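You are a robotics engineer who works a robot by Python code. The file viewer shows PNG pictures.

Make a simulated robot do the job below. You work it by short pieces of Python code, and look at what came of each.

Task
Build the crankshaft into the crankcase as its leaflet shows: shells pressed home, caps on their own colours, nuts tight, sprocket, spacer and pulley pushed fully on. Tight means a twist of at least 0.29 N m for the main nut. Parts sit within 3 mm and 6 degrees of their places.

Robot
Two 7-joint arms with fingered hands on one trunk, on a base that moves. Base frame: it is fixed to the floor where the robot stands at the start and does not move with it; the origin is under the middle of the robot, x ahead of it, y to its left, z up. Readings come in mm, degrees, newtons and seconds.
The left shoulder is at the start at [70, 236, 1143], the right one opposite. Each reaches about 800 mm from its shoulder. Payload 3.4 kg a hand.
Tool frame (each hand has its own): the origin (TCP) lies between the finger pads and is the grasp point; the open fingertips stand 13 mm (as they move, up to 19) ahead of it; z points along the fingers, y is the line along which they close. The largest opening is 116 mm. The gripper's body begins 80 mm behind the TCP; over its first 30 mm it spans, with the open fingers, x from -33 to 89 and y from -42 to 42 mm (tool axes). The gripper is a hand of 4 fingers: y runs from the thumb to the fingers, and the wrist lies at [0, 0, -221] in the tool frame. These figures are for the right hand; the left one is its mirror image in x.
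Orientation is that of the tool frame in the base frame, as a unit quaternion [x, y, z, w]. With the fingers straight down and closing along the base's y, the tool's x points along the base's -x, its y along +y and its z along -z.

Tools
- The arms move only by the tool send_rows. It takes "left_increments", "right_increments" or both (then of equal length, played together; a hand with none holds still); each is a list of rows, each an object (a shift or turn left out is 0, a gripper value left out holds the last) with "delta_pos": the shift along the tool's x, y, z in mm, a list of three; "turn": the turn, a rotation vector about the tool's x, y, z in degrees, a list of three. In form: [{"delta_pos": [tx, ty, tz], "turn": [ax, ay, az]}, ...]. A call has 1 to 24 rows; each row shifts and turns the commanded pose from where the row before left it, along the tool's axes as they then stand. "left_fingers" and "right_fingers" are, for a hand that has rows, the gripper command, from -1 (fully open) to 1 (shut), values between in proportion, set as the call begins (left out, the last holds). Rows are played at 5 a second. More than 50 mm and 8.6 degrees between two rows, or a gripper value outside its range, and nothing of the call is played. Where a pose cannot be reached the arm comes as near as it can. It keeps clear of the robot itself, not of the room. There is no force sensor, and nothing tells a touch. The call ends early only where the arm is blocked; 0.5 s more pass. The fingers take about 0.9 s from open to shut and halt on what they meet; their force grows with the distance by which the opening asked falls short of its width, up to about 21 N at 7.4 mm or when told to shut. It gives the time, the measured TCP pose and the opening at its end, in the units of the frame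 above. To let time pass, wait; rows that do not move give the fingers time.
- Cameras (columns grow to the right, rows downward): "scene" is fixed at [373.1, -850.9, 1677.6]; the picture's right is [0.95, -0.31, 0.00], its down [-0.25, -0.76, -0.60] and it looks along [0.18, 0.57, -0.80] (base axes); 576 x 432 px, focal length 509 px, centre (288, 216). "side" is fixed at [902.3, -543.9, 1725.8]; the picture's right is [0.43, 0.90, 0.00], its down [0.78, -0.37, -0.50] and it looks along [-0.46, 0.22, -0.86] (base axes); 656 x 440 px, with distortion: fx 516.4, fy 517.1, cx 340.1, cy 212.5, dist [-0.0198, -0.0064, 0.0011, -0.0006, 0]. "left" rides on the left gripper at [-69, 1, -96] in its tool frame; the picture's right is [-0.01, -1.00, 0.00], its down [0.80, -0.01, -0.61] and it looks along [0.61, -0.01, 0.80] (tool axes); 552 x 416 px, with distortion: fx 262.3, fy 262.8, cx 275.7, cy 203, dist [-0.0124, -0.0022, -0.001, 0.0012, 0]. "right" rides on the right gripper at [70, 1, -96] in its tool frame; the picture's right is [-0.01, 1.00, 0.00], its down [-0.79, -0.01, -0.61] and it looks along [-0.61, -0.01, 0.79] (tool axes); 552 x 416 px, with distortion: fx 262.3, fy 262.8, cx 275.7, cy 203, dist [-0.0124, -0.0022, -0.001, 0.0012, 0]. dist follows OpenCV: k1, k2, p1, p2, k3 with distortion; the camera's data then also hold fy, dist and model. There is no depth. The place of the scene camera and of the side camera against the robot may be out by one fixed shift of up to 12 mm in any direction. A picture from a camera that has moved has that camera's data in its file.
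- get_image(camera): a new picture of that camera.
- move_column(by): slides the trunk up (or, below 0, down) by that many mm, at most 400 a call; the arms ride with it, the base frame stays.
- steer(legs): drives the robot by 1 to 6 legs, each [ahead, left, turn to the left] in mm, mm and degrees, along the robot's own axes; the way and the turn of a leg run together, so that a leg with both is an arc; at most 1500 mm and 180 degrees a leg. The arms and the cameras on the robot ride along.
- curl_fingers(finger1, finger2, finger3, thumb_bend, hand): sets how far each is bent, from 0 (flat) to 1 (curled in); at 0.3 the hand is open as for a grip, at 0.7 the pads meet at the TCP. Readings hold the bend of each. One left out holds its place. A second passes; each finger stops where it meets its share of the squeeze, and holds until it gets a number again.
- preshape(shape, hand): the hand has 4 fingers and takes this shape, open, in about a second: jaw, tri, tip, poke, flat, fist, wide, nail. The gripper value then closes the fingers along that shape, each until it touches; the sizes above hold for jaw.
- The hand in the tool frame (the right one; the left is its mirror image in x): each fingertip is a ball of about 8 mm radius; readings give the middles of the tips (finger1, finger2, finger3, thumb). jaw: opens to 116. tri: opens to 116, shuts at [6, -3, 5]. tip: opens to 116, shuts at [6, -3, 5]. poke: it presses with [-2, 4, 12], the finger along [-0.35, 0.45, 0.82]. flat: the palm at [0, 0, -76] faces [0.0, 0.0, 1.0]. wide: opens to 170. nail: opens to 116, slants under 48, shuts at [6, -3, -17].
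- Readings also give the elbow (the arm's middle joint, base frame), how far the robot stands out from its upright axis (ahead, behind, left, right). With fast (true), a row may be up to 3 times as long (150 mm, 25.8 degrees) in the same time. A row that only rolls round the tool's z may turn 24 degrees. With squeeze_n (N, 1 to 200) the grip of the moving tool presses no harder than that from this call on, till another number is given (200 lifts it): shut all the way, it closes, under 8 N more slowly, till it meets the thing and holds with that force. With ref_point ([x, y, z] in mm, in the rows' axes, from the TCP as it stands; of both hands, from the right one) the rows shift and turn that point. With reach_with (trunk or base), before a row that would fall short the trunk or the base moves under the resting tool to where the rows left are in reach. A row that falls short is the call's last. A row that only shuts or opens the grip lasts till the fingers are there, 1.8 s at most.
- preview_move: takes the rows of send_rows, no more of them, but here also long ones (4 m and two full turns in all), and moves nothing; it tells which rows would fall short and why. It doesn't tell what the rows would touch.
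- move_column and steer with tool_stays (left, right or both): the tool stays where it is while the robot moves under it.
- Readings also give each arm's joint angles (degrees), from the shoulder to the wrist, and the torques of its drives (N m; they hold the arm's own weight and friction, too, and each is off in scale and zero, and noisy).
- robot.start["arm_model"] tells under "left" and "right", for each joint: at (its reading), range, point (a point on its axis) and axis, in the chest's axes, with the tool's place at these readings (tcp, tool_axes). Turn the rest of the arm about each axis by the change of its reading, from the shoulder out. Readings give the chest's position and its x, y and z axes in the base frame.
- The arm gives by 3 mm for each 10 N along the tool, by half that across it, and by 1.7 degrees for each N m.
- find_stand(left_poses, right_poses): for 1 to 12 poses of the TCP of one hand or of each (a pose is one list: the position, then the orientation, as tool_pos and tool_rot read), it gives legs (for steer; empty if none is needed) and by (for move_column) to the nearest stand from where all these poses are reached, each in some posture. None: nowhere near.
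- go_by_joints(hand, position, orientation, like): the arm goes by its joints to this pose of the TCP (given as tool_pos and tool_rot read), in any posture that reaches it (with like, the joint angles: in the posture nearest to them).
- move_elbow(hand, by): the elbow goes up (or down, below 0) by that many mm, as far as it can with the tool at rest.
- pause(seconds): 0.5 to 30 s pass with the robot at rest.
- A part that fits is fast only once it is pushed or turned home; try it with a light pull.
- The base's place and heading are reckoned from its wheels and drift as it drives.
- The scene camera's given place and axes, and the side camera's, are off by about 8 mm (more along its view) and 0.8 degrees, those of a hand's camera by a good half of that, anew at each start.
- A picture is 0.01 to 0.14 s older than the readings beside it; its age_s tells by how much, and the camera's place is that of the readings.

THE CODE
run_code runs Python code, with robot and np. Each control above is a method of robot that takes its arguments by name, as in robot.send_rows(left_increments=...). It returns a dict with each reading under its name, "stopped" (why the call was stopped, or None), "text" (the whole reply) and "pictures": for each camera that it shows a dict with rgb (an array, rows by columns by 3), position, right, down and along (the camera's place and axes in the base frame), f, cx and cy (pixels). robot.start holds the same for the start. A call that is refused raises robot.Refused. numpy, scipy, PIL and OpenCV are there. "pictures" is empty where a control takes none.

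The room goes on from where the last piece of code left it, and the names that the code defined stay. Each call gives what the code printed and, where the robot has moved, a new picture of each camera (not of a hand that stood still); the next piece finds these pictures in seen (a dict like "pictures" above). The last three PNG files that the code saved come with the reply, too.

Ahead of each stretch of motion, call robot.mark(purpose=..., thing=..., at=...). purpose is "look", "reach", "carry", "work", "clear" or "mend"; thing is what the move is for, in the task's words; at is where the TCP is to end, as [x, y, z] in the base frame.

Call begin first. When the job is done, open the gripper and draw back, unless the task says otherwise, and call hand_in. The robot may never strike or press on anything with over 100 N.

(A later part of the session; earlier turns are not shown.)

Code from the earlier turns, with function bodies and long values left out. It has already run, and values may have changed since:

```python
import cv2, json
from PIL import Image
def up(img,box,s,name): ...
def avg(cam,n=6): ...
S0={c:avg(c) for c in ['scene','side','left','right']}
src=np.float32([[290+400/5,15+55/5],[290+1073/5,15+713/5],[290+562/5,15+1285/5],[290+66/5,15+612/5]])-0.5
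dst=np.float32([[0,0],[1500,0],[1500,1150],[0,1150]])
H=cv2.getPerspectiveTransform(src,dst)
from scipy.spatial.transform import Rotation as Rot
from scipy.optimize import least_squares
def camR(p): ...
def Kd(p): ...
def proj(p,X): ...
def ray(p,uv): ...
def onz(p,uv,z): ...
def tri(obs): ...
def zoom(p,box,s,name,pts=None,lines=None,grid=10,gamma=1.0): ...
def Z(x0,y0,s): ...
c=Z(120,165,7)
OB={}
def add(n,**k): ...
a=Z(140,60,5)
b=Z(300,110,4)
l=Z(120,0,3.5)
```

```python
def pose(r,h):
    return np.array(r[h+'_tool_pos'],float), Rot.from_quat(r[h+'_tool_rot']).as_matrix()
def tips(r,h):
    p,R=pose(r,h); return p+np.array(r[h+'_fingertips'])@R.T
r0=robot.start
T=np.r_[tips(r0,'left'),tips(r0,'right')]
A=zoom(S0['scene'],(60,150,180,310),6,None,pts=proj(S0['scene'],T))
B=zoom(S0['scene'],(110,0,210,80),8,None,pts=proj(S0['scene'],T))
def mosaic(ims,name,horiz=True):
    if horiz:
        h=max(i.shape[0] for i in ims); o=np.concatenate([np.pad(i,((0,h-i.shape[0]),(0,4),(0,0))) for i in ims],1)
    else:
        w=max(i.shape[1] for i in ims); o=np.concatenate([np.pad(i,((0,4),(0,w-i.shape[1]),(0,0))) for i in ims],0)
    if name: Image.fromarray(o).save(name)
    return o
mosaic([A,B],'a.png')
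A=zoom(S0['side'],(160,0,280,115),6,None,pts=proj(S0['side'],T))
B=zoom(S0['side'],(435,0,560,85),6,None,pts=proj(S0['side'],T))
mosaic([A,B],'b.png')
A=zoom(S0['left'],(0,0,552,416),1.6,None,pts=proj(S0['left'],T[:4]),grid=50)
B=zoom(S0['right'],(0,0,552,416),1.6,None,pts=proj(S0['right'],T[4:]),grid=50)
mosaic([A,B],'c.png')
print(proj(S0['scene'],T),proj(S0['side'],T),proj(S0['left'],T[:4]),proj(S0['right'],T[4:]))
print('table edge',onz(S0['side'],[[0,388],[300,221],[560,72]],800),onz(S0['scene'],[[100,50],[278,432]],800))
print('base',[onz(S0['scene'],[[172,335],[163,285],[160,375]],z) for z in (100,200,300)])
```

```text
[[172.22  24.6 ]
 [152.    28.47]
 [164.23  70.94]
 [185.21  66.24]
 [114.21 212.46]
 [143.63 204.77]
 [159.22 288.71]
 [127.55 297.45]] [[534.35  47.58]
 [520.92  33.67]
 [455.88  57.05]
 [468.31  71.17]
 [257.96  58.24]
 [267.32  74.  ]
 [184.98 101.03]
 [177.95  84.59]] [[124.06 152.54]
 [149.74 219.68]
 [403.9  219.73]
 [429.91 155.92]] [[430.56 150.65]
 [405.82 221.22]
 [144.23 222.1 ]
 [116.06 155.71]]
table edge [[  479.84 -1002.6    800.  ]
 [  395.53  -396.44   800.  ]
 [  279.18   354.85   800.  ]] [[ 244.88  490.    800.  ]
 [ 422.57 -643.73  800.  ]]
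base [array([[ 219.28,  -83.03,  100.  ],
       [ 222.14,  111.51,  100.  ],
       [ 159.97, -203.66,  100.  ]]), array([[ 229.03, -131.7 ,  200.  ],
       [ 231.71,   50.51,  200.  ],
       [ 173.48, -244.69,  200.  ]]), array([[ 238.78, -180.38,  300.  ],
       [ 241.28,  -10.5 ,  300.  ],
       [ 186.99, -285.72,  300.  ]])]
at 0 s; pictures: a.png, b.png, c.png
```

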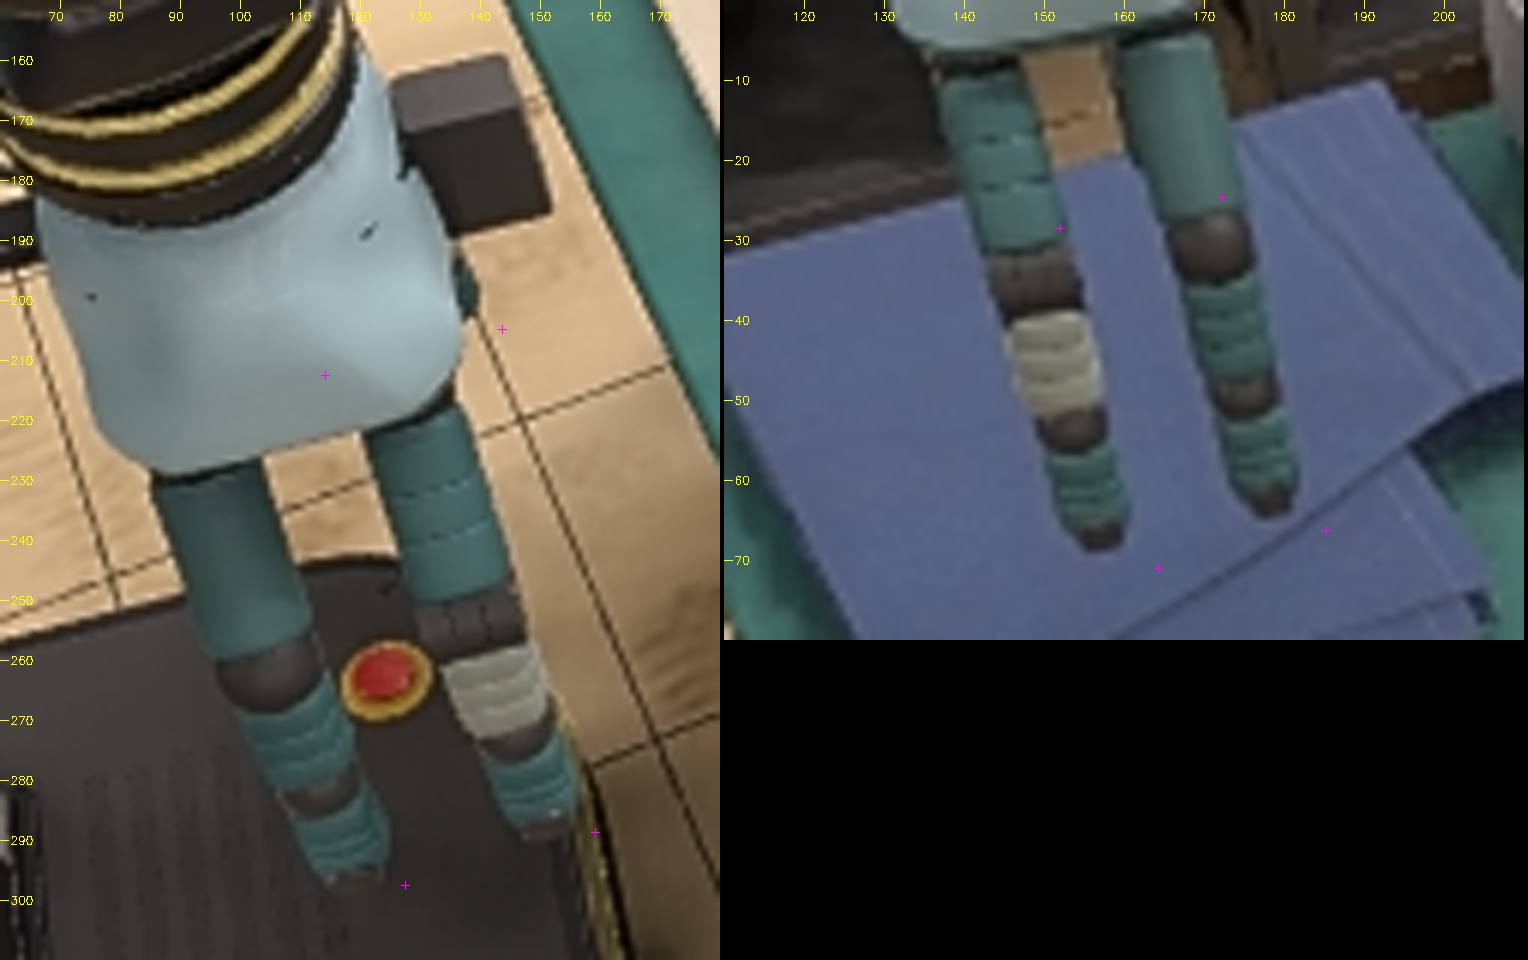

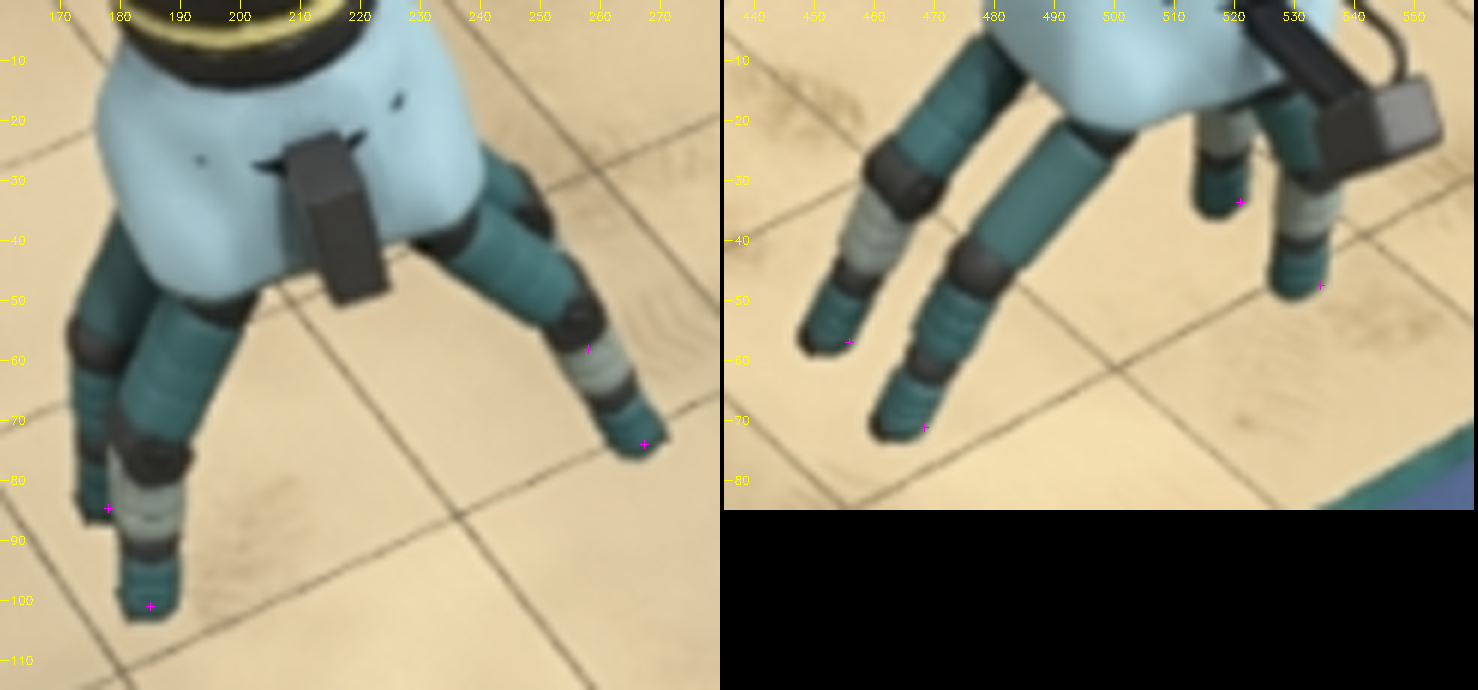

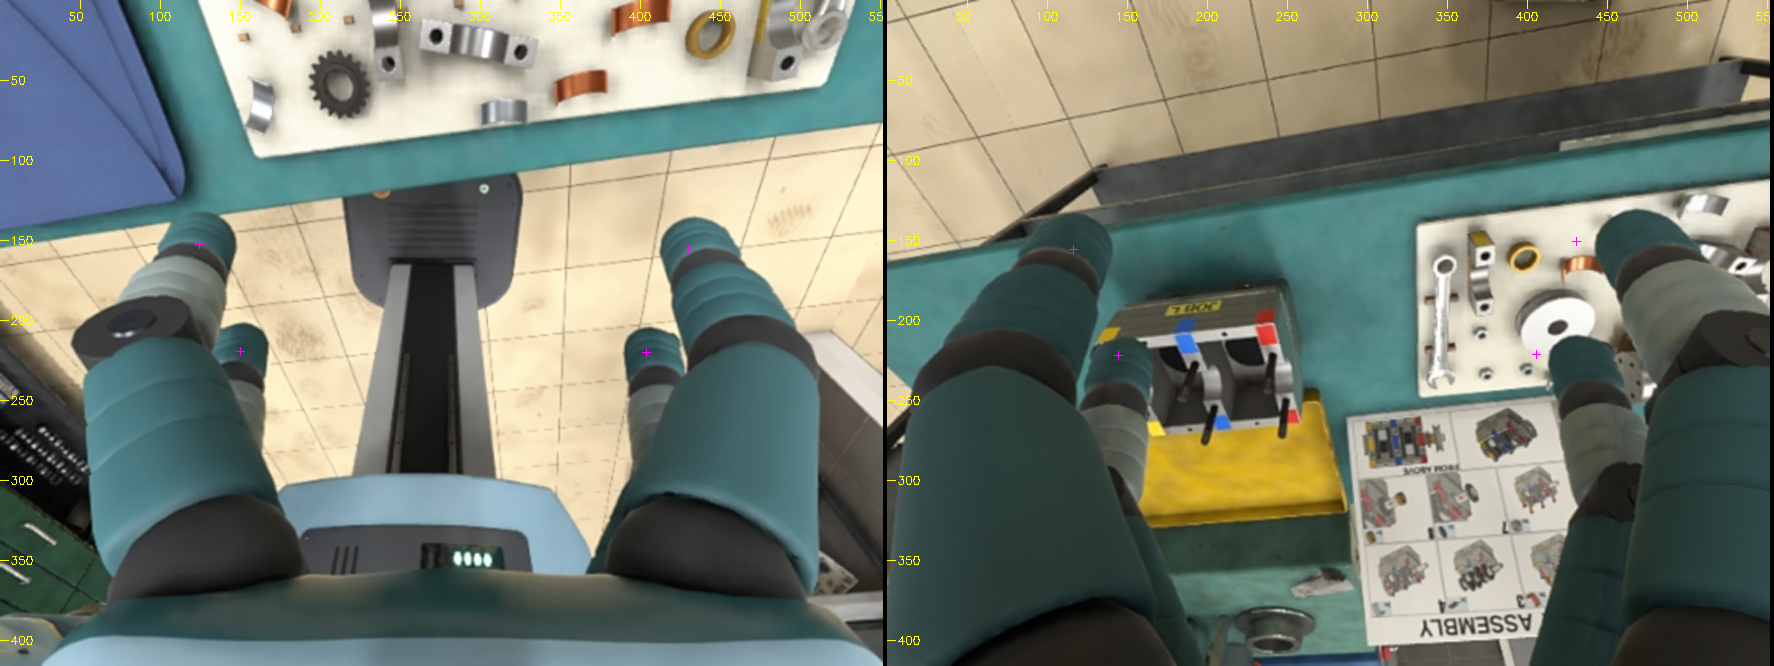

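```python
A=[zoom(S0['right'],b,5,None,gamma=0.6) for b in [(70,120,190,260),(400,120,520,260)]]
mosaic(A,'a.png')
A=[zoom(S0['left'],b,5,None,gamma=0.6) for b in [(70,120,190,260),(370,120,490,260)]]
mosaic(A,'b.png')
zoom(S0['side'],(440,120,610,290),7,'c.png',gamma=0.7)
```

```text
at 0 s; pictures: a.png, b.png, c.png
```

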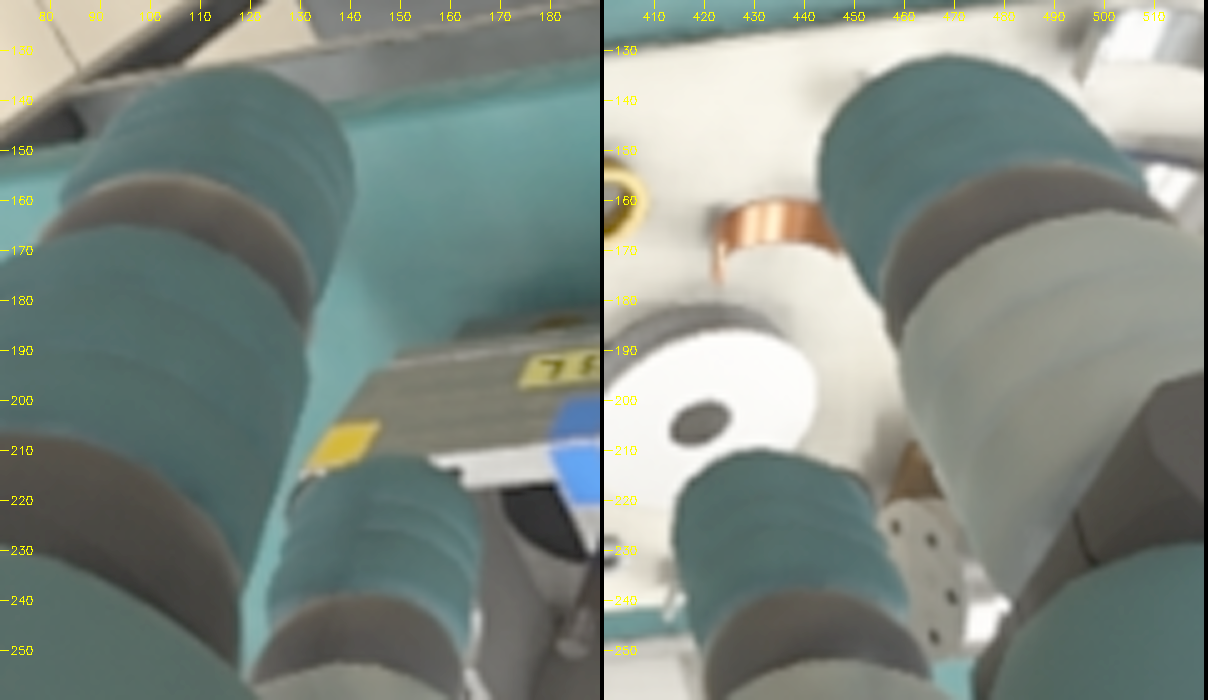

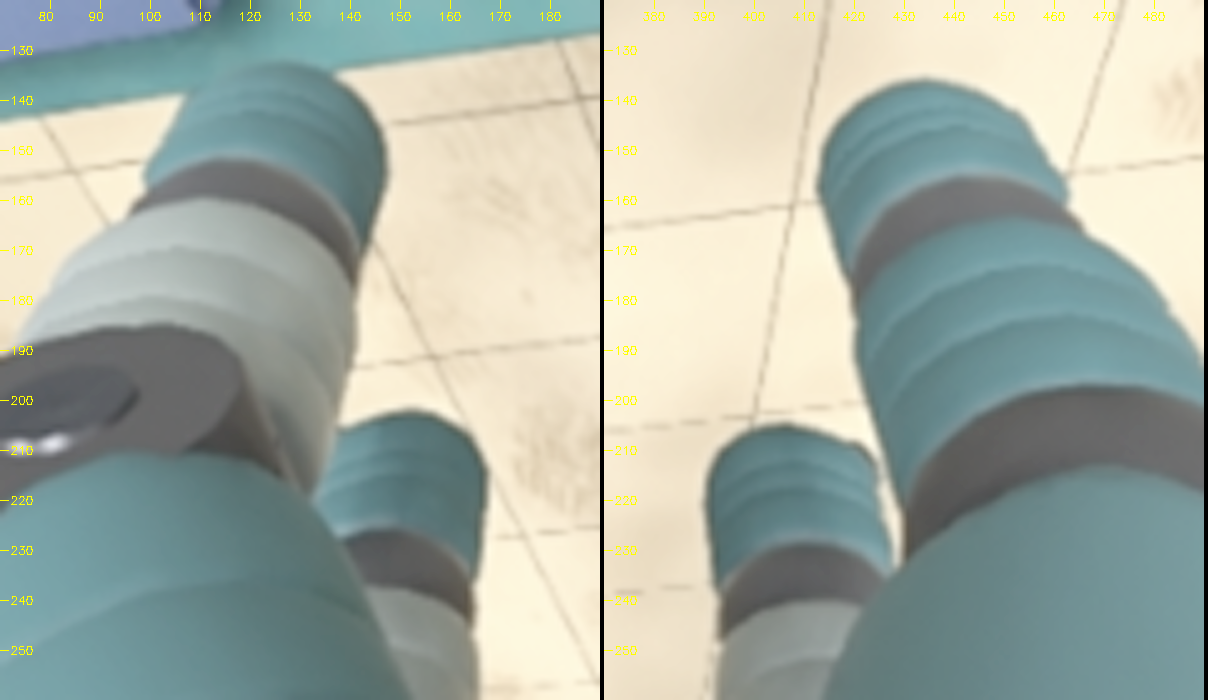

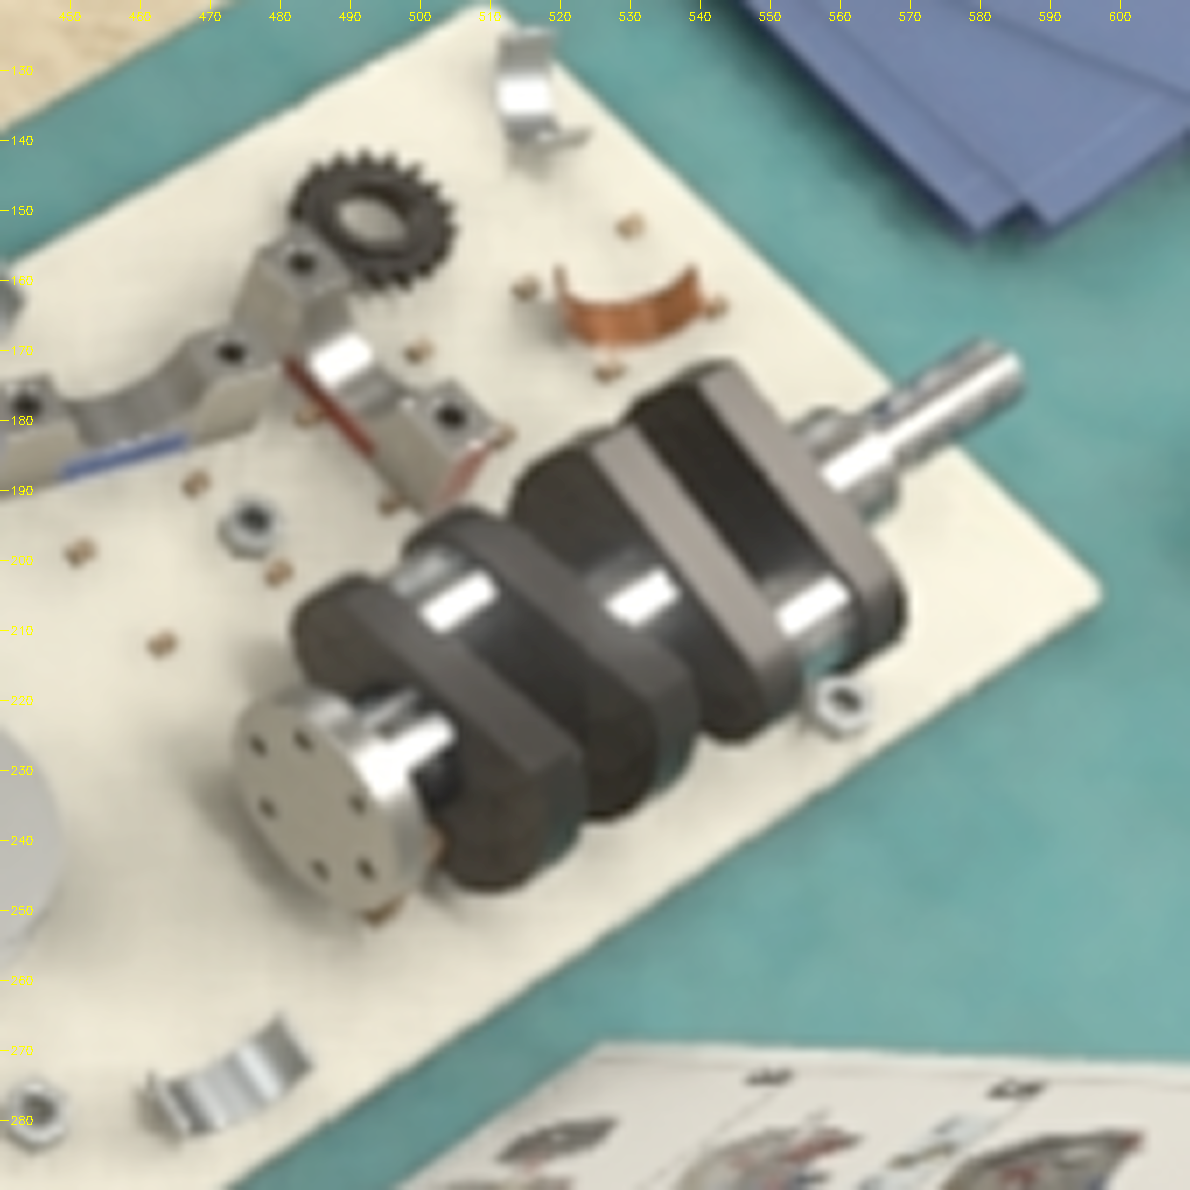

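```python
import pickle, copy
# ---------- picture store ----------
VIEWS={}   # name -> dict(cam, pic, pose, stand)
STAND=0
def nominal_he(h):
    p,R=pose(r0,h); pc=r0['pictures'][h]
    return R.T@(pc['position']-p), camR(pc)@R
HE0={h:nominal_he(h) for h in('left','right')}
print(HE0)
CAL={k:np.zeros(6) for k in('scene','side','left','right')}   # shift (mm, cam axes), turn (deg, cam axes)
STANDS={0:np.zeros(3)}   # odometry error per stand: world = Rz(a)*(odo-c)+c+[dx,dy]
STANDC={0:np.zeros(3)}
def odo2w(st,S=None):
    e=(S or STANDS)[st]; c=STANDC[st]; R=Rot.from_euler('z',e[2],degrees=True).as_matrix()
    return R, c-R@c+np.array([e[0],e[1],0])
def cam(v,C=None,S=None):
    v=VIEWS[v] if isinstance(v,str) else v
    k=v['cam']; p=dict(v['pic']); c=(C or CAL)[k]
    if k in HE0:
        tp,tR=v['pose']; Rs,ts=odo2w(v['stand'],S); tp=Rs@tp+ts; tR=Rs@tR
        pos=tp+tR@HE0[k][0]; R=HE0[k][1]@tR.T
    else: pos=p['position']; R=camR(p)
    R=Rot.from_matrix(R).as_matrix()
    pos=pos+R.T@c[:3]; R=Rot.from_rotvec(c[3:],degrees=True).as_matrix()@R
    p['position']=pos; p['right'],p['down'],p['along']=R
    return p
for k in S0: VIEWS[k+'0']=dict(cam=k,pic=S0[k],pose=pose(r0,k) if k in HE0 else None,stand=0,tips=np.array(r0[k+'_fingertips']) if k in HE0 else None)
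OBS={n:{k+'0':uv for k,uv in o.items()} for n,o in OB.items()}
def ob(n,v,uv): OBS.setdefault(n,{})[v]=np.array(uv,float)
r=Z(320,100,5)
for n,uv in dict(capY_N=(269,300),capY_F=(267,460),pulley=(497,523),spacer=(393,308),nut1=(259,549),nut2=(275,675),nut3=(403,660),ring=(145,332),trayNR=(53,198),trayFR=(61,742),capB_R=(1070,331)).items(): ob(n,'right0',r(*uv))
# known points: (view, point in odo frame, stand, pixel, sigma)
KP=[]
for i,uv in [(2,(156.3,64.0)),(3,(177.6,60.0)),(6,(152.0,284.8)),(7,(119.0,293.3))]: KP.append(('scene0',T[i],0,np.array(uv),1.0))
for i,uv in [(0,(530.2,46.0)),(1,(517.0,33.0)),(2,(451.8,55.3)),(3,(463.8,69.5)),(5,(266.0,72.3)),(6,(185.0,99.3)),(7,(177,83.5))]: KP.append(('side0',T[i],0,np.array(uv),1.0))
for i,uv in [(0,(126,153.5)),(1,(150,219)),(2,(407,221.5)),(3,(434,156.5))]: KP.append(('left0',T[i],0,np.array(uv),3))
for i,uv in [(4,(467,153)),(5,(433,227.5)),(6,(148,228.5)),(7,(117,156))]: KP.append(('right0',T[i],0,np.array(uv),3))
LEVEL=[['hNR','hFR','hNY','hFY','cRN','cRF','cYF'],['tRN','tRF','tBN','tBF','tYN','tYF'],['capY_N','capY_F','capB_R','capB_L','capR_N','capR_F'],['nut1','nut2','nut3','nut4'],['peg1','peg2','peg3'],['nose','flange']]
PTS={}
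from scipy.sparse import lil_matrix
def BA(verbose=True):
    names=[n for n in OBS if len(OBS[n])>=2]; cams=list(CAL); sts=[s for s in STANDS if s!=0]
    hv=[v for v in VIEWS if VIEWS[v]['cam'] in HE0 and any(v in OBS[n] for n in names)]
    for n in names:
        if n not in PTS: PTS[n]=tri([(cam(v),uv) for v,uv in OBS[n].items()])[0]
    x0=np.r_[np.concatenate([CAL[c] for c in cams]),np.concatenate([STANDS[s] for s in sts]+[np.zeros(0)]),np.concatenate([PTS[n] for n in names]),np.zeros(6*len(hv))]
    byv={}
    for i,n in enumerate(names):
        for v,uv in OBS[n].items(): byv.setdefault(v,[[],[]]); byv[v][0].append(i); byv[v][1].append(uv)
    def un(x):
        C={c:x[6*i:6*i+6] for i,c in enumerate(cams)}; o=6*len(cams)
        S={0:np.zeros(3)}; S.update({s:x[o+3*i:o+3*i+3] for i,s in enumerate(sts)}); o+=3*len(sts)
        return C,S,x[o:o+3*len(names)].reshape(-1,3),x[o+3*len(names):].reshape(-1,6)
    def res(x,rep=False):
        C,S,X,E=un(x); out=[]
        for v,(ii,uv) in byv.items():
            vv=VIEWS[v]
            if v in hv:
                e=E[hv.index(v)]; vv=dict(vv); vv['pose']=(vv['pose'][0]+e[:3],Rot.from_rotvec(e[3:],degrees=True).as_matrix()@vv['pose'][1])
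            d=proj(cam(vv,C,S),X[ii])-np.array(uv); out.append(d.ravel()/0.4)
            if rep: print(v,len(ii),'rms %.2f'%np.sqrt((d**2).mean()),[(names[i],dd.round(1)) for i,dd in zip(ii,d) if np.abs(dd).max()>1.2], E[hv.index(v)] if v in hv else '')
        for v,Xk,st,uv,sg in KP:
            Rs,ts=odo2w(st,S); d=proj(cam(v,C,S),Rs@Xk+ts)[0]-uv; out.append(d/sg)
            if rep and np.abs(d).max()>1.5*sg: print('KP',v,d)
        for c in cams: out.append(C[c]/(np.array([5,5,8,.5,.5,.5]) if c in HE0 else np.array([10,10,14,.8,.8,.8])))
        for s in sts: out.append(S[s]/np.array([8,8,1.]))
        out.append((E/np.array([.3,.3,.3,.1,.1,.1])).ravel())
        for L in LEVEL:
            zz=np.array([X[names.index(n),2] for n in L if n in names])
            if len(zz)>1: out.append((zz-zz.mean())/0.2)
        return np.concatenate(out)
    s=least_squares(res,x0,loss='soft_l1',f_scale=2,x_scale='jac',max_nfev=30)
    C,S,X,E=un(s.x); CAL.update(C); STANDS.update(S); PTS.update(dict(zip(names,X)))
    if verbose:
        res(s.x,True); cov=np.linalg.inv(s.jac.T@s.jac); sd=np.sqrt(np.diag(cov))
        for i,c in enumerate(cams): print(c,CAL[c],'+-',sd[6*i:6*i+6])
        print(STANDS)
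BA()
for n in PTS: print(n,PTS[n])
```

```text
{'left': (array([-70.5 ,   1.49, -96.9 ]), array([[-0.01, -1.  ,  0.  ],
       [ 0.79, -0.01, -0.61],
       [ 0.61, -0.01,  0.79]])), 'right': (array([ 68.99,   2.09, -94.06]), array([[-0.01,  1.  ,  0.  ],
       [-0.79, -0.01, -0.61],
       [-0.61, -0.01,  0.79]]))}
scene0 35 rms 0.21 [] 
side0 35 rms 0.23 [] 
right0 20 rms 5.41 [('capB_R', array([-33.9,  -4.1]))] [ 0.01  0.07 -0.08 -0.01  0.01  0.01]
left0 10 rms 0.27 [] [-0.02 -0.02  0.05 -0.02 -0.    0.  ]
scene [ 9.59 -2.51 -0.58  0.85 -0.1  -0.4 ] +- [2.44 2.19 2.23 0.14 0.17 0.16]
side [  5.47   4.25 -10.37   0.05   0.14  -0.14] +- [3.57 3.65 2.17 0.24 0.21 0.12]
left [-1.96 -0.03  0.38 -0.02 -0.37 -0.04] +- [0.97 0.98 1.08 0.26 0.22 0.18]
right [-6.09 -2.31 11.67 -0.14  0.25  0.37] +- [0.8  0.79 0.81 0.22 0.16 0.18]
{0: array([0., 0., 0.])}
hNR [ 493.35 -573.11  902.42]
hFR [ 629.64 -554.98  902.43]
hNY [ 504.08 -656.81  902.41]
hFY [ 640.74 -638.58  902.45]
tRN [ 522.7  -526.94  952.08]
tRF [ 589.6  -517.85  952.03]
tBN [ 533.51 -609.73  952.15]
tBF [ 601.   -600.75  952.09]
tYN [ 544.55 -693.13  952.1 ]
tYF [ 612.19 -684.02  952.09]
cRN [ 480.41 -522.51  902.37]
cRF [ 629.28 -503.26  902.39]
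cYF [ 653.72 -688.97  902.44]
capY_N [ 447.62 -302.08  828.4 ]
capY_F [ 513.69 -288.6   828.43]
capB_R [451.21 -85.48 828.57]
capB_L [461.02 -19.28 828.43]
capR_N [442.25  18.87 828.44]
capR_F [509.39  27.75 828.46]
pulley [ 554.67 -184.5   813.37]
spacer [ 464.37 -246.51  803.12]
sprock [422.86  65.23 804.1 ]
nut1 [ 577.01 -270.74  800.96]
nut2 [ 650.09 -248.43  800.94]
nut3 [ 641.4  -192.94  800.95]
nut4 [503.87 -32.4  800.95]
peg1 [457.41 142.43 797.1 ]
peg2 [487.62 -83.27 797.1 ]
peg3 [526.23 -77.74 797.09]
trayNL [356.46 158.45 789.61]
trayNR [ 428.08 -371.94  791.42]
trayFR [ 703.48 -333.88  790.93]
nose [574.9  176.05 846.87]
flange [610.21 -91.45 846.88]
ring [ 469.2  -337.03  809.3 ]
at 0 s; pictures: none, as the robot has not moved
```

```python
OBS['capB_L']['right0']=OBS['capB_R'].pop('right0')
BA()
def crop(v,X,half_mm,size=380,lines=None,pts=None,gamma=1.0,grid=10):
    p=cam(v) if isinstance(v,str) or 'cam' in v else v
    u=proj(p,X)[0]; d=(np.array(X)-p['position'])@p['along']; h=int(np.ceil(half_mm*p['f']/d))
    s=size/(2*h)
    g=grid if 2*h<=100 else 20 if 2*h<=240 else 50
    box=(int(u[0])-h,int(u[1])-h,int(u[0])+h,int(u[1])+h)
    if box[2]<=2 or box[3]<=2 or box[0]>=p['rgb'].shape[1]-2 or box[1]>=p['rgb'].shape[0]-2 or d<=0: return np.zeros((size,10,3),np.uint8)
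    return zoom(p,box,s,None,pts=None if pts is None else proj(p,pts),lines=None if lines is None else [proj(p,L) for L in lines],grid=g if grid else 0,gamma=gamma)
def Rz(a): return Rot.from_euler('z',a,degrees=True).as_matrix()
def Rx(a): return Rot.from_euler('x',a,degrees=True).as_matrix()
def Ry(a): return Rot.from_euler('y',a,degrees=True).as_matrix()
def place(L,p,R): return [np.array(l)@R.T+p for l in L]
def arc(r,y,a0=180,a1=360,n=25):
    t=np.radians(np.linspace(a0,a1,n)); return np.c_[r*np.cos(t),np.full(n,y),r*np.sin(t)]
def shell(Ro=19.5,t=2,w=16):   # axis along y, origin on the axis, hollow side up
    L=[arc(r,y) for r in(Ro,Ro-t) for y in(-w/2,w/2)]
    for s in(-1,1): L.append(np.array([[s*Ro,-w/2,0],[s*Ro,w/2,0],[s*(Ro-t),w/2,0],[s*(Ro-t),-w/2,0],[s*Ro,-w/2,0]]))
    return L
ZT=791.0
a=Z(140,60,5);b=Z(300,110,4)
SH={}
for n,(u1,u2) in dict(Cu1=((462,715),(440,398)),Cu2=((325,682),(455,298)),Cu3=((337,262),(920,222)),Ag1=((245,590),(535,230)),Ag2=((165,275),(862,100)),Ag3=((828,555),(692,665))).items():
    X,e=tri([(cam('scene0'),a(*u1)),(cam('side0'),b(*u2))]); SH[n]=X; print(n,X,e)
mosaic([mosaic([crop(v,SH[n]+[0,0,5],35) for v in('scene0','side0','left0','right0')],None) for n in('Cu1','Cu2','Cu3')],'a.png',False)
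```

```text
scene0 35 rms 0.20 [] 
side0 35 rms 0.21 [] 
right0 20 rms 0.28 [] [ 0.04  0.07 -0.04  0.    0.01  0.  ]
left0 10 rms 0.25 [] [-0.03 -0.02  0.05 -0.01 -0.    0.  ]
scene [ 9.05 -1.15  0.16  0.78 -0.11 -0.44] +- [2.41 2.13 2.18 0.14 0.17 0.16]
side [ 3.53  3.18 -9.77  0.11  0.01 -0.13] +- [3.44 3.48 2.15 0.23 0.2  0.11]
left [-1.57  0.04  0.5  -0.04 -0.21  0.03] +- [0.94 0.97 1.07 0.26 0.21 0.18]
right [-6.36 -1.83 11.55 -0.29  0.15  0.17] +- [0.76 0.78 0.79 0.21 0.15 0.17]
{0: array([0., 0., 0.])}
Cu1 [ 474.57 -176.38  797.2 ] [array([-0.1, -0.2]), array([-0.1,  0.2])]
Cu2 [ 422.04 -137.44  794.72] [array([-0.2, -0.2]), array([-0.1,  0.3])]
Cu3 [487.7  123.44 793.45] [array([-0., -0.]), array([-0.,  0.])]
Ag1 [399.83 -73.15 792.36] [array([0. , 0.1]), array([ 0. , -0.1])]
Ag2 [403.33 143.   793.57] [array([-0.3, -0.4]), array([-0.3,  0.5])]
Ag3 [ 658.1  -135.89  791.32] [array([-0., -0.]), array([-0.,  0.])]
at 0 s; pictures: a.png
```

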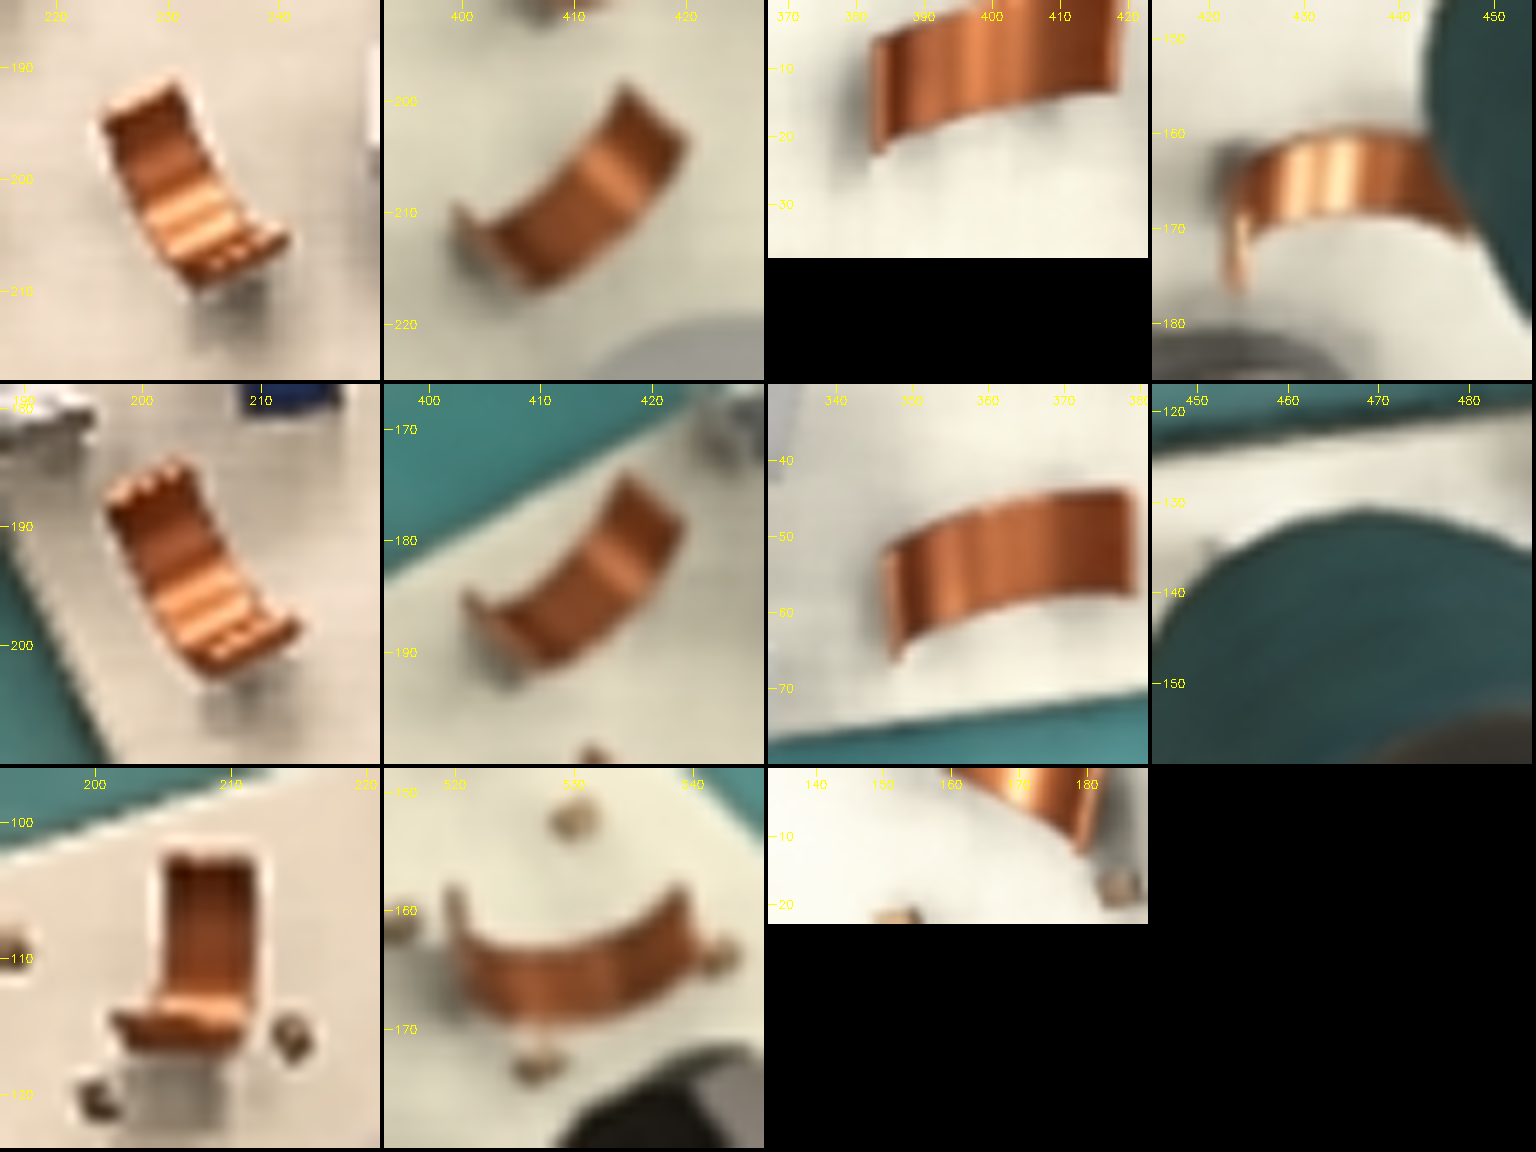

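```python
from scipy.optimize import minimize
def shell_pieces(Ro,t,w,half=90,n=12):
    A=np.radians(np.linspace(270-half,270+half,n+1)); P=[]
    for a0,a1 in zip(A[:-1],A[1:]):
        P.append(np.array([[r*np.cos(a),y,r*np.sin(a)] for r in(Ro,Ro-t) for a in(a0,a1) for y in(-w/2,w/2)]))
    return P
def rmask(p,pieces,box,ss=6):
    x0,y0,x1,y1=box; m=np.zeros(((y1-y0)*ss,(x1-x0)*ss),np.uint8)
    allp=proj(p,np.concatenate(pieces)); o=0
    for P in pieces:
        u=(allp[o:o+len(P)]-[x0,y0])*ss-0.5; o+=len(P)
        h=cv2.convexHull((u*16).round().astype(np.int32)); cv2.fillConvexPoly(m,h,255,cv2.LINE_8,4)
    m=cv2.erode(m,np.ones((2,2),np.uint8)) if False else m
    return cv2.resize(m,(x1-x0,y1-y0),interpolation=cv2.INTER_AREA)/255.
def boxof(p,X,half_mm):
    u=proj(p,X)[0]; d=(np.array(X)-p['position'])@p['along']; h=int(half_mm*p['f']/d)
    H,W=p['rgb'].shape[:2]
    return (max(0,int(u[0])-h),max(0,int(u[1])-h),min(W,int(u[0])+h),min(H,int(u[1])+h))
def coppermap(rgb):
    f=rgb.astype(float)+8; return np.clip(((f[...,0]-f[...,2])/(f[...,0]+f[...,2])-0.12)/0.2,0,1)
def fit_sil(model,x0,steps,views,X,half,fmap,it=1500):
    D=[]
    for v in views:
        p=cam(v); bx=boxof(p,X,half); D.append((p,bx,fmap(p['rgb'][bx[1]:bx[3],bx[0]:bx[2]])))
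    x0=np.array(x0,float); steps=np.array(steps,float)
    def cost(z):
        P=model(x0+z*steps); return sum(((cv2.GaussianBlur(rmask(p,P,bx),(0,0),0.6)-m)**2).sum() for p,bx,m in D)
    z=np.zeros(len(x0))
    for sc in(1,0.4):
        s=minimize(cost,z,method='Nelder-Mead',options=dict(initial_simplex=np.r_[z[None],z+sc*np.eye(len(z))],maxfev=it,xatol=0.01,fatol=0.01)); z=s.x
    return x0+z*steps,s.fun
def shm(x): return place(shell_pieces(x[4],2,x[5],x[6]),np.array([x[0],x[1],ZT+x[4]]),Rz(x[2])@Ry(x[3]))
SP={}
for n,yw,vs in[('Cu1',105,['scene0','side0','left0']),('Cu2',105,['scene0','side0','left0']),('Cu3',60,['scene0','side0'])]:
    x,f=fit_sil(shm,[*SH[n][:2],yw,0,20,16,88],[2,2,5,4,1,1,4],vs,SH[n]+[0,0,6],27,coppermap); print(n,x,f); SP[n]=x
def shl(x): return place(shell(x[4],2,x[5]),np.array([x[0],x[1],ZT+x[4]]),Rz(x[2])@Ry(x[3]))
mosaic([mosaic([crop(v,SH[n]+[0,0,5],35,300,lines=shl(SP[n])) for v in('scene0','side0','left0','right0')],None) for n in('Cu1','Cu2','Cu3')],'a.png',False)
```

```text
Cu1 [ 475.42 -179.43  104.37    0.04   21.61   16.94   87.8 ] 9.184698266250457
Cu2 [ 423.94 -142.37  104.85   -2.     21.69   16.66   88.85] 8.08052242364504
Cu3 [487.25 117.63  66.37  -1.09  22.12  16.37  83.16] 11.118993828057187
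at 0 s; pictures: a.png
```

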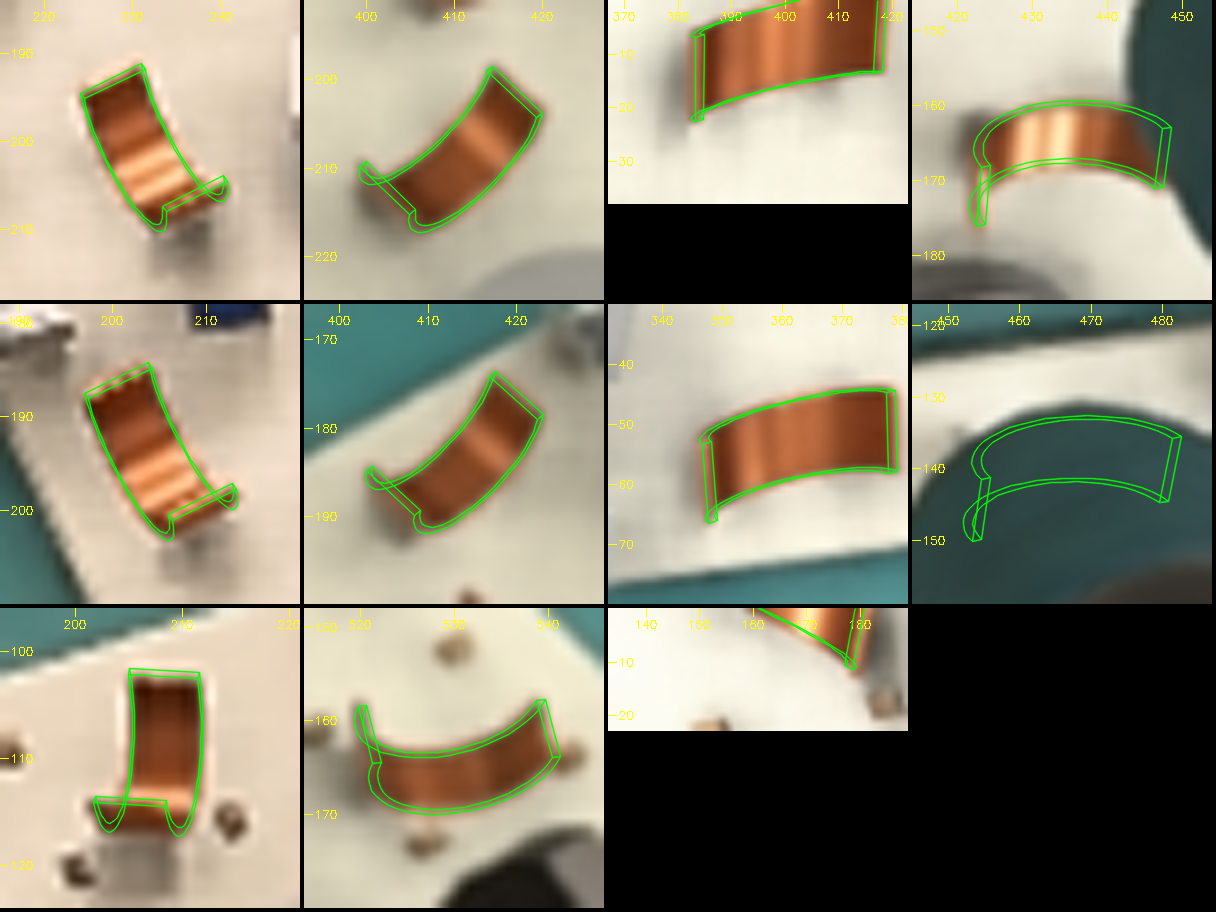

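```python
from scipy.spatial.transform import Slerp
AM=r0['arm_model']
def fk(h,q):
    m=AM[h]; R=np.eye(3); t=np.zeros(3); J=[]
    for a,pt,qq,q0 in zip(m['axis'],m['point'],q,m['at']):
        a=np.array(a)/np.linalg.norm(a); pt=np.array(pt); J.append((R@pt+t,R@a))
        Rj=Rot.from_rotvec(a*np.radians(qq-q0)).as_matrix(); t=R@(pt-Rj@pt)+t; R=R@Rj
    return R@np.array(m['tcp'])+t, R@Rot.from_matrix(np.array(m['tool_axes']).T).as_matrix(), J
def chest(r): return np.array(r['chest position']),Rot.from_matrix(np.array(r['chest axes']).T).as_matrix()
def ik(h,p,R,ch,q0,w=0.02):
    lo,hi=np.array(AM[h]['range']).T; pc=ch[1].T@(p-ch[0]); Rc=ch[1].T@R
    def f(q):
        a,b,_=fk(h,q); return np.r_[a-pc,3*Rot.from_matrix(b@Rc.T).as_rotvec(degrees=True),w*(q-q0)]
    s=least_squares(f,np.clip(q0,lo+1,hi-1),bounds=(lo,hi)); return s.x,np.linalg.norm(s.fun[:6])
def down(psi): return Rz(psi)@np.diag([-1.,1,-1])
def quat(R): return Rot.from_matrix(R).as_quat().tolist()
def P7(p,R): return [float(x) for x in p]+quat(R)
TH=7.5
U=Rz(TH)[:,0]; V=Rz(TH)[:,1]; EZ=np.array([0,0,1.])
def uvz(X): return Rz(TH).T@np.array(X,float)
def xyz(u,v,z): return Rz(TH)@np.array([u,v,z],float)
for n in['hNR','hFY','tYF','tYN','tRN','nose','flange','trayNL','trayNR','trayFR','sprock','capY_N','capR_N','capB_R','nut2']: print(n,uvz(PTS[n]))
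print('edge',[uvz(x) for x in onz(cam('side0'),[[0,388],[300,221],[560,72]],786)],[uvz(x) for x in onz(cam('scene0'),[[100,50],[278,432]],786)])
lf=[tri([(cam('scene0'),np.array(a_)),(cam('side0'),np.array(b_))]) for a_,b_ in[((303.2,137.4),(525.5,269.2)),((402.4,272),(355.5,392))]]
print('leaflet foot',[(uvz(a_),b_) for a_,b_ in lf])
print('base front',[uvz(x) for x in onz(cam('scene0'),[[172,335],[163,285]],230)])
qR=np.array(r0['right_joint angles'])
tg={'Cu1':(np.r_[SP['Cu1'][:2],813],SP['Cu1'][2]),'Cu2':(np.r_[SP['Cu2'][:2],813],SP['Cu2'][2]),'Cu3':(np.r_[SP['Cu3'][:2],813],SP['Cu3'][2]),
 'Ysad':((PTS['tYN']+PTS['tYF'])/2,TH),'YF':(PTS['tYF'],TH),'crank':(np.array([592,30,900.]),97.5)}
for (u0,v0,hd,zc) in[(40,-150,7.5,1150),(45,-150,20,1150),(45,-250,7.5,1200)]:
    ch=(xyz(u0,v0,zc),Rz(hd)); print('stand',u0,v0,hd,zc)
    for n,(p,ps) in tg.items():
        q,e=ik('right',p,down(ps),ch,qR); print('  ',n,q.round(0),round(e,1))
```

```text
hNR [ 413.93 -632.15  901.47]
hFY [ 551.34 -716.41  901.49]
tYF [ 517.12 -757.76  951.3 ]
tYN [ 448.91 -757.9   951.31]
tRN [ 449.09 -590.35  951.3 ]
nose [593.31 100.65 846.33]
flange [ 593.16 -169.64  846.34]
trayNL [374.22 112.06 788.78]
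trayNR [ 375.84 -423.62  790.31]
trayFR [ 653.86 -422.28  790.11]
sprock [427.93  10.57 803.42]
capY_N [ 404.43 -357.02  827.35]
capR_N [441.03 -37.98 827.37]
capB_R [ 436.01 -143.32  827.37]
nut2 [ 612.16 -330.57  800.5 ]
edge [array([  342.43, -1068.04,   786.  ]), array([ 339.69, -442.31,  786.  ]), array([324.34, 332.47, 786.  ])] [array([317.64, 440.07, 786.  ]), array([ 338.38, -703.97,  786.  ])]
leaflet foot [(array([ 679.34, -120.75,  788.45]), [array([0.1, 0.1]), array([ 0.1, -0.2])]), (array([ 691.05, -536.86,  784.44]), [array([-0.4, -0.4]), array([-0.3,  0.5])])]
base front [array([ 212.54, -197.07,  230.  ]), array([239.65, -22.74, 230.  ])]
stand 40 -150 7.5 1150
   Cu1 [  53.   33.  -70.  108. -120.   97.   60.] 0.0
   Cu2 [  52.   28.  -74.  113. -122.   99.   70.] 0.0
   Cu3 [  73.  -23.  -90.   43. -107.   76.   99.] 26.1
   Ysad [  58.   71.  -38.   59. -110.  103.   71.] 0.0
   YF [  71.   62.  -46.   45. -115.  102.   67.] 0.1
   crank [-66. 147.  59. 108. -80.  35.  70.] 165.0
stand 45 -150 20 1150
   Cu1 [  42.   51.  -60.  122. -119.   96.   67.] 0.0
   Cu2 [  43.   44.  -66.  126. -123.   99.   78.] 0.0
   Cu3 [  66.  -13.  -75.   49. -121.   89.  103.] 0.0
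   Ysad [ 34. 105. -48.  69. -73.  83.  70.] 0.0
   YF [ 28.  93. -29.  59. -87.  91.  70.] 0.0
   crank [  75.    4.  -69.   57. -113.   98.   61.] 0.0
stand 45 -250 7.5 1200
   Cu1 [  53.   14.  -79.   91. -125.   91.   66.] 0.0
   Cu2 [  52.    8.  -82.   93. -127.   93.   74.] 0.0
   Cu3 [  63.  -23.  -90.   47. -118.   59.  104.] 88.2
   Ysad [  38.   77.  -34.   86. -100.   94.   93.] 0.0
   YF [  48.   69.  -39.   77. -106.   98.   90.] 0.0
   crank [  79.  -23.  -90.   33. -100.   71.   57.] 52.8
at 0 s; pictures: none, as the robot has not moved
```

```python
A=zoom(S0['scene'],(0,230,300,432),3,None,grid=20,gamma=0.7)
B=zoom(S0['side'],(280,100,440,230),4.5,None,grid=20,gamma=0.7)
mosaic([A,B],'a.png')
for a_,b_ in[((123.7,263),(238,119.5)),((135.3,330),(302.5,117.5))]:
    print(tri([(cam('scene0'),np.array(a_)),(cam('left0'),np.array(b_))]))
for z in(100,150,200,250,300,400): print(z,[uvz(x).round(0) for x in onz(cam('right0'),[[135,107],[530,38]],z)])
```

```text
(array([134.45, 113.17, 257.45]), [array([-0.8, -0.2]), array([ 0.2, -0.7])])
(array([ 137.82, -126.25,  247.71]), [array([0.3, 0. ]), array([-0.1,  0.2])])
100 [array([  428., -1140.,   100.]), array([391., 419., 100.])]
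150 [array([  417., -1111.,   150.]), array([381., 378., 150.])]
200 [array([  406., -1082.,   200.]), array([371., 338., 200.])]
250 [array([  394., -1054.,   250.]), array([362., 298., 250.])]
300 [array([  383., -1025.,   300.]), array([352., 258., 300.])]
400 [array([ 360., -968.,  400.]), array([333., 177., 400.])]
at 0 s; pictures: a.png
```

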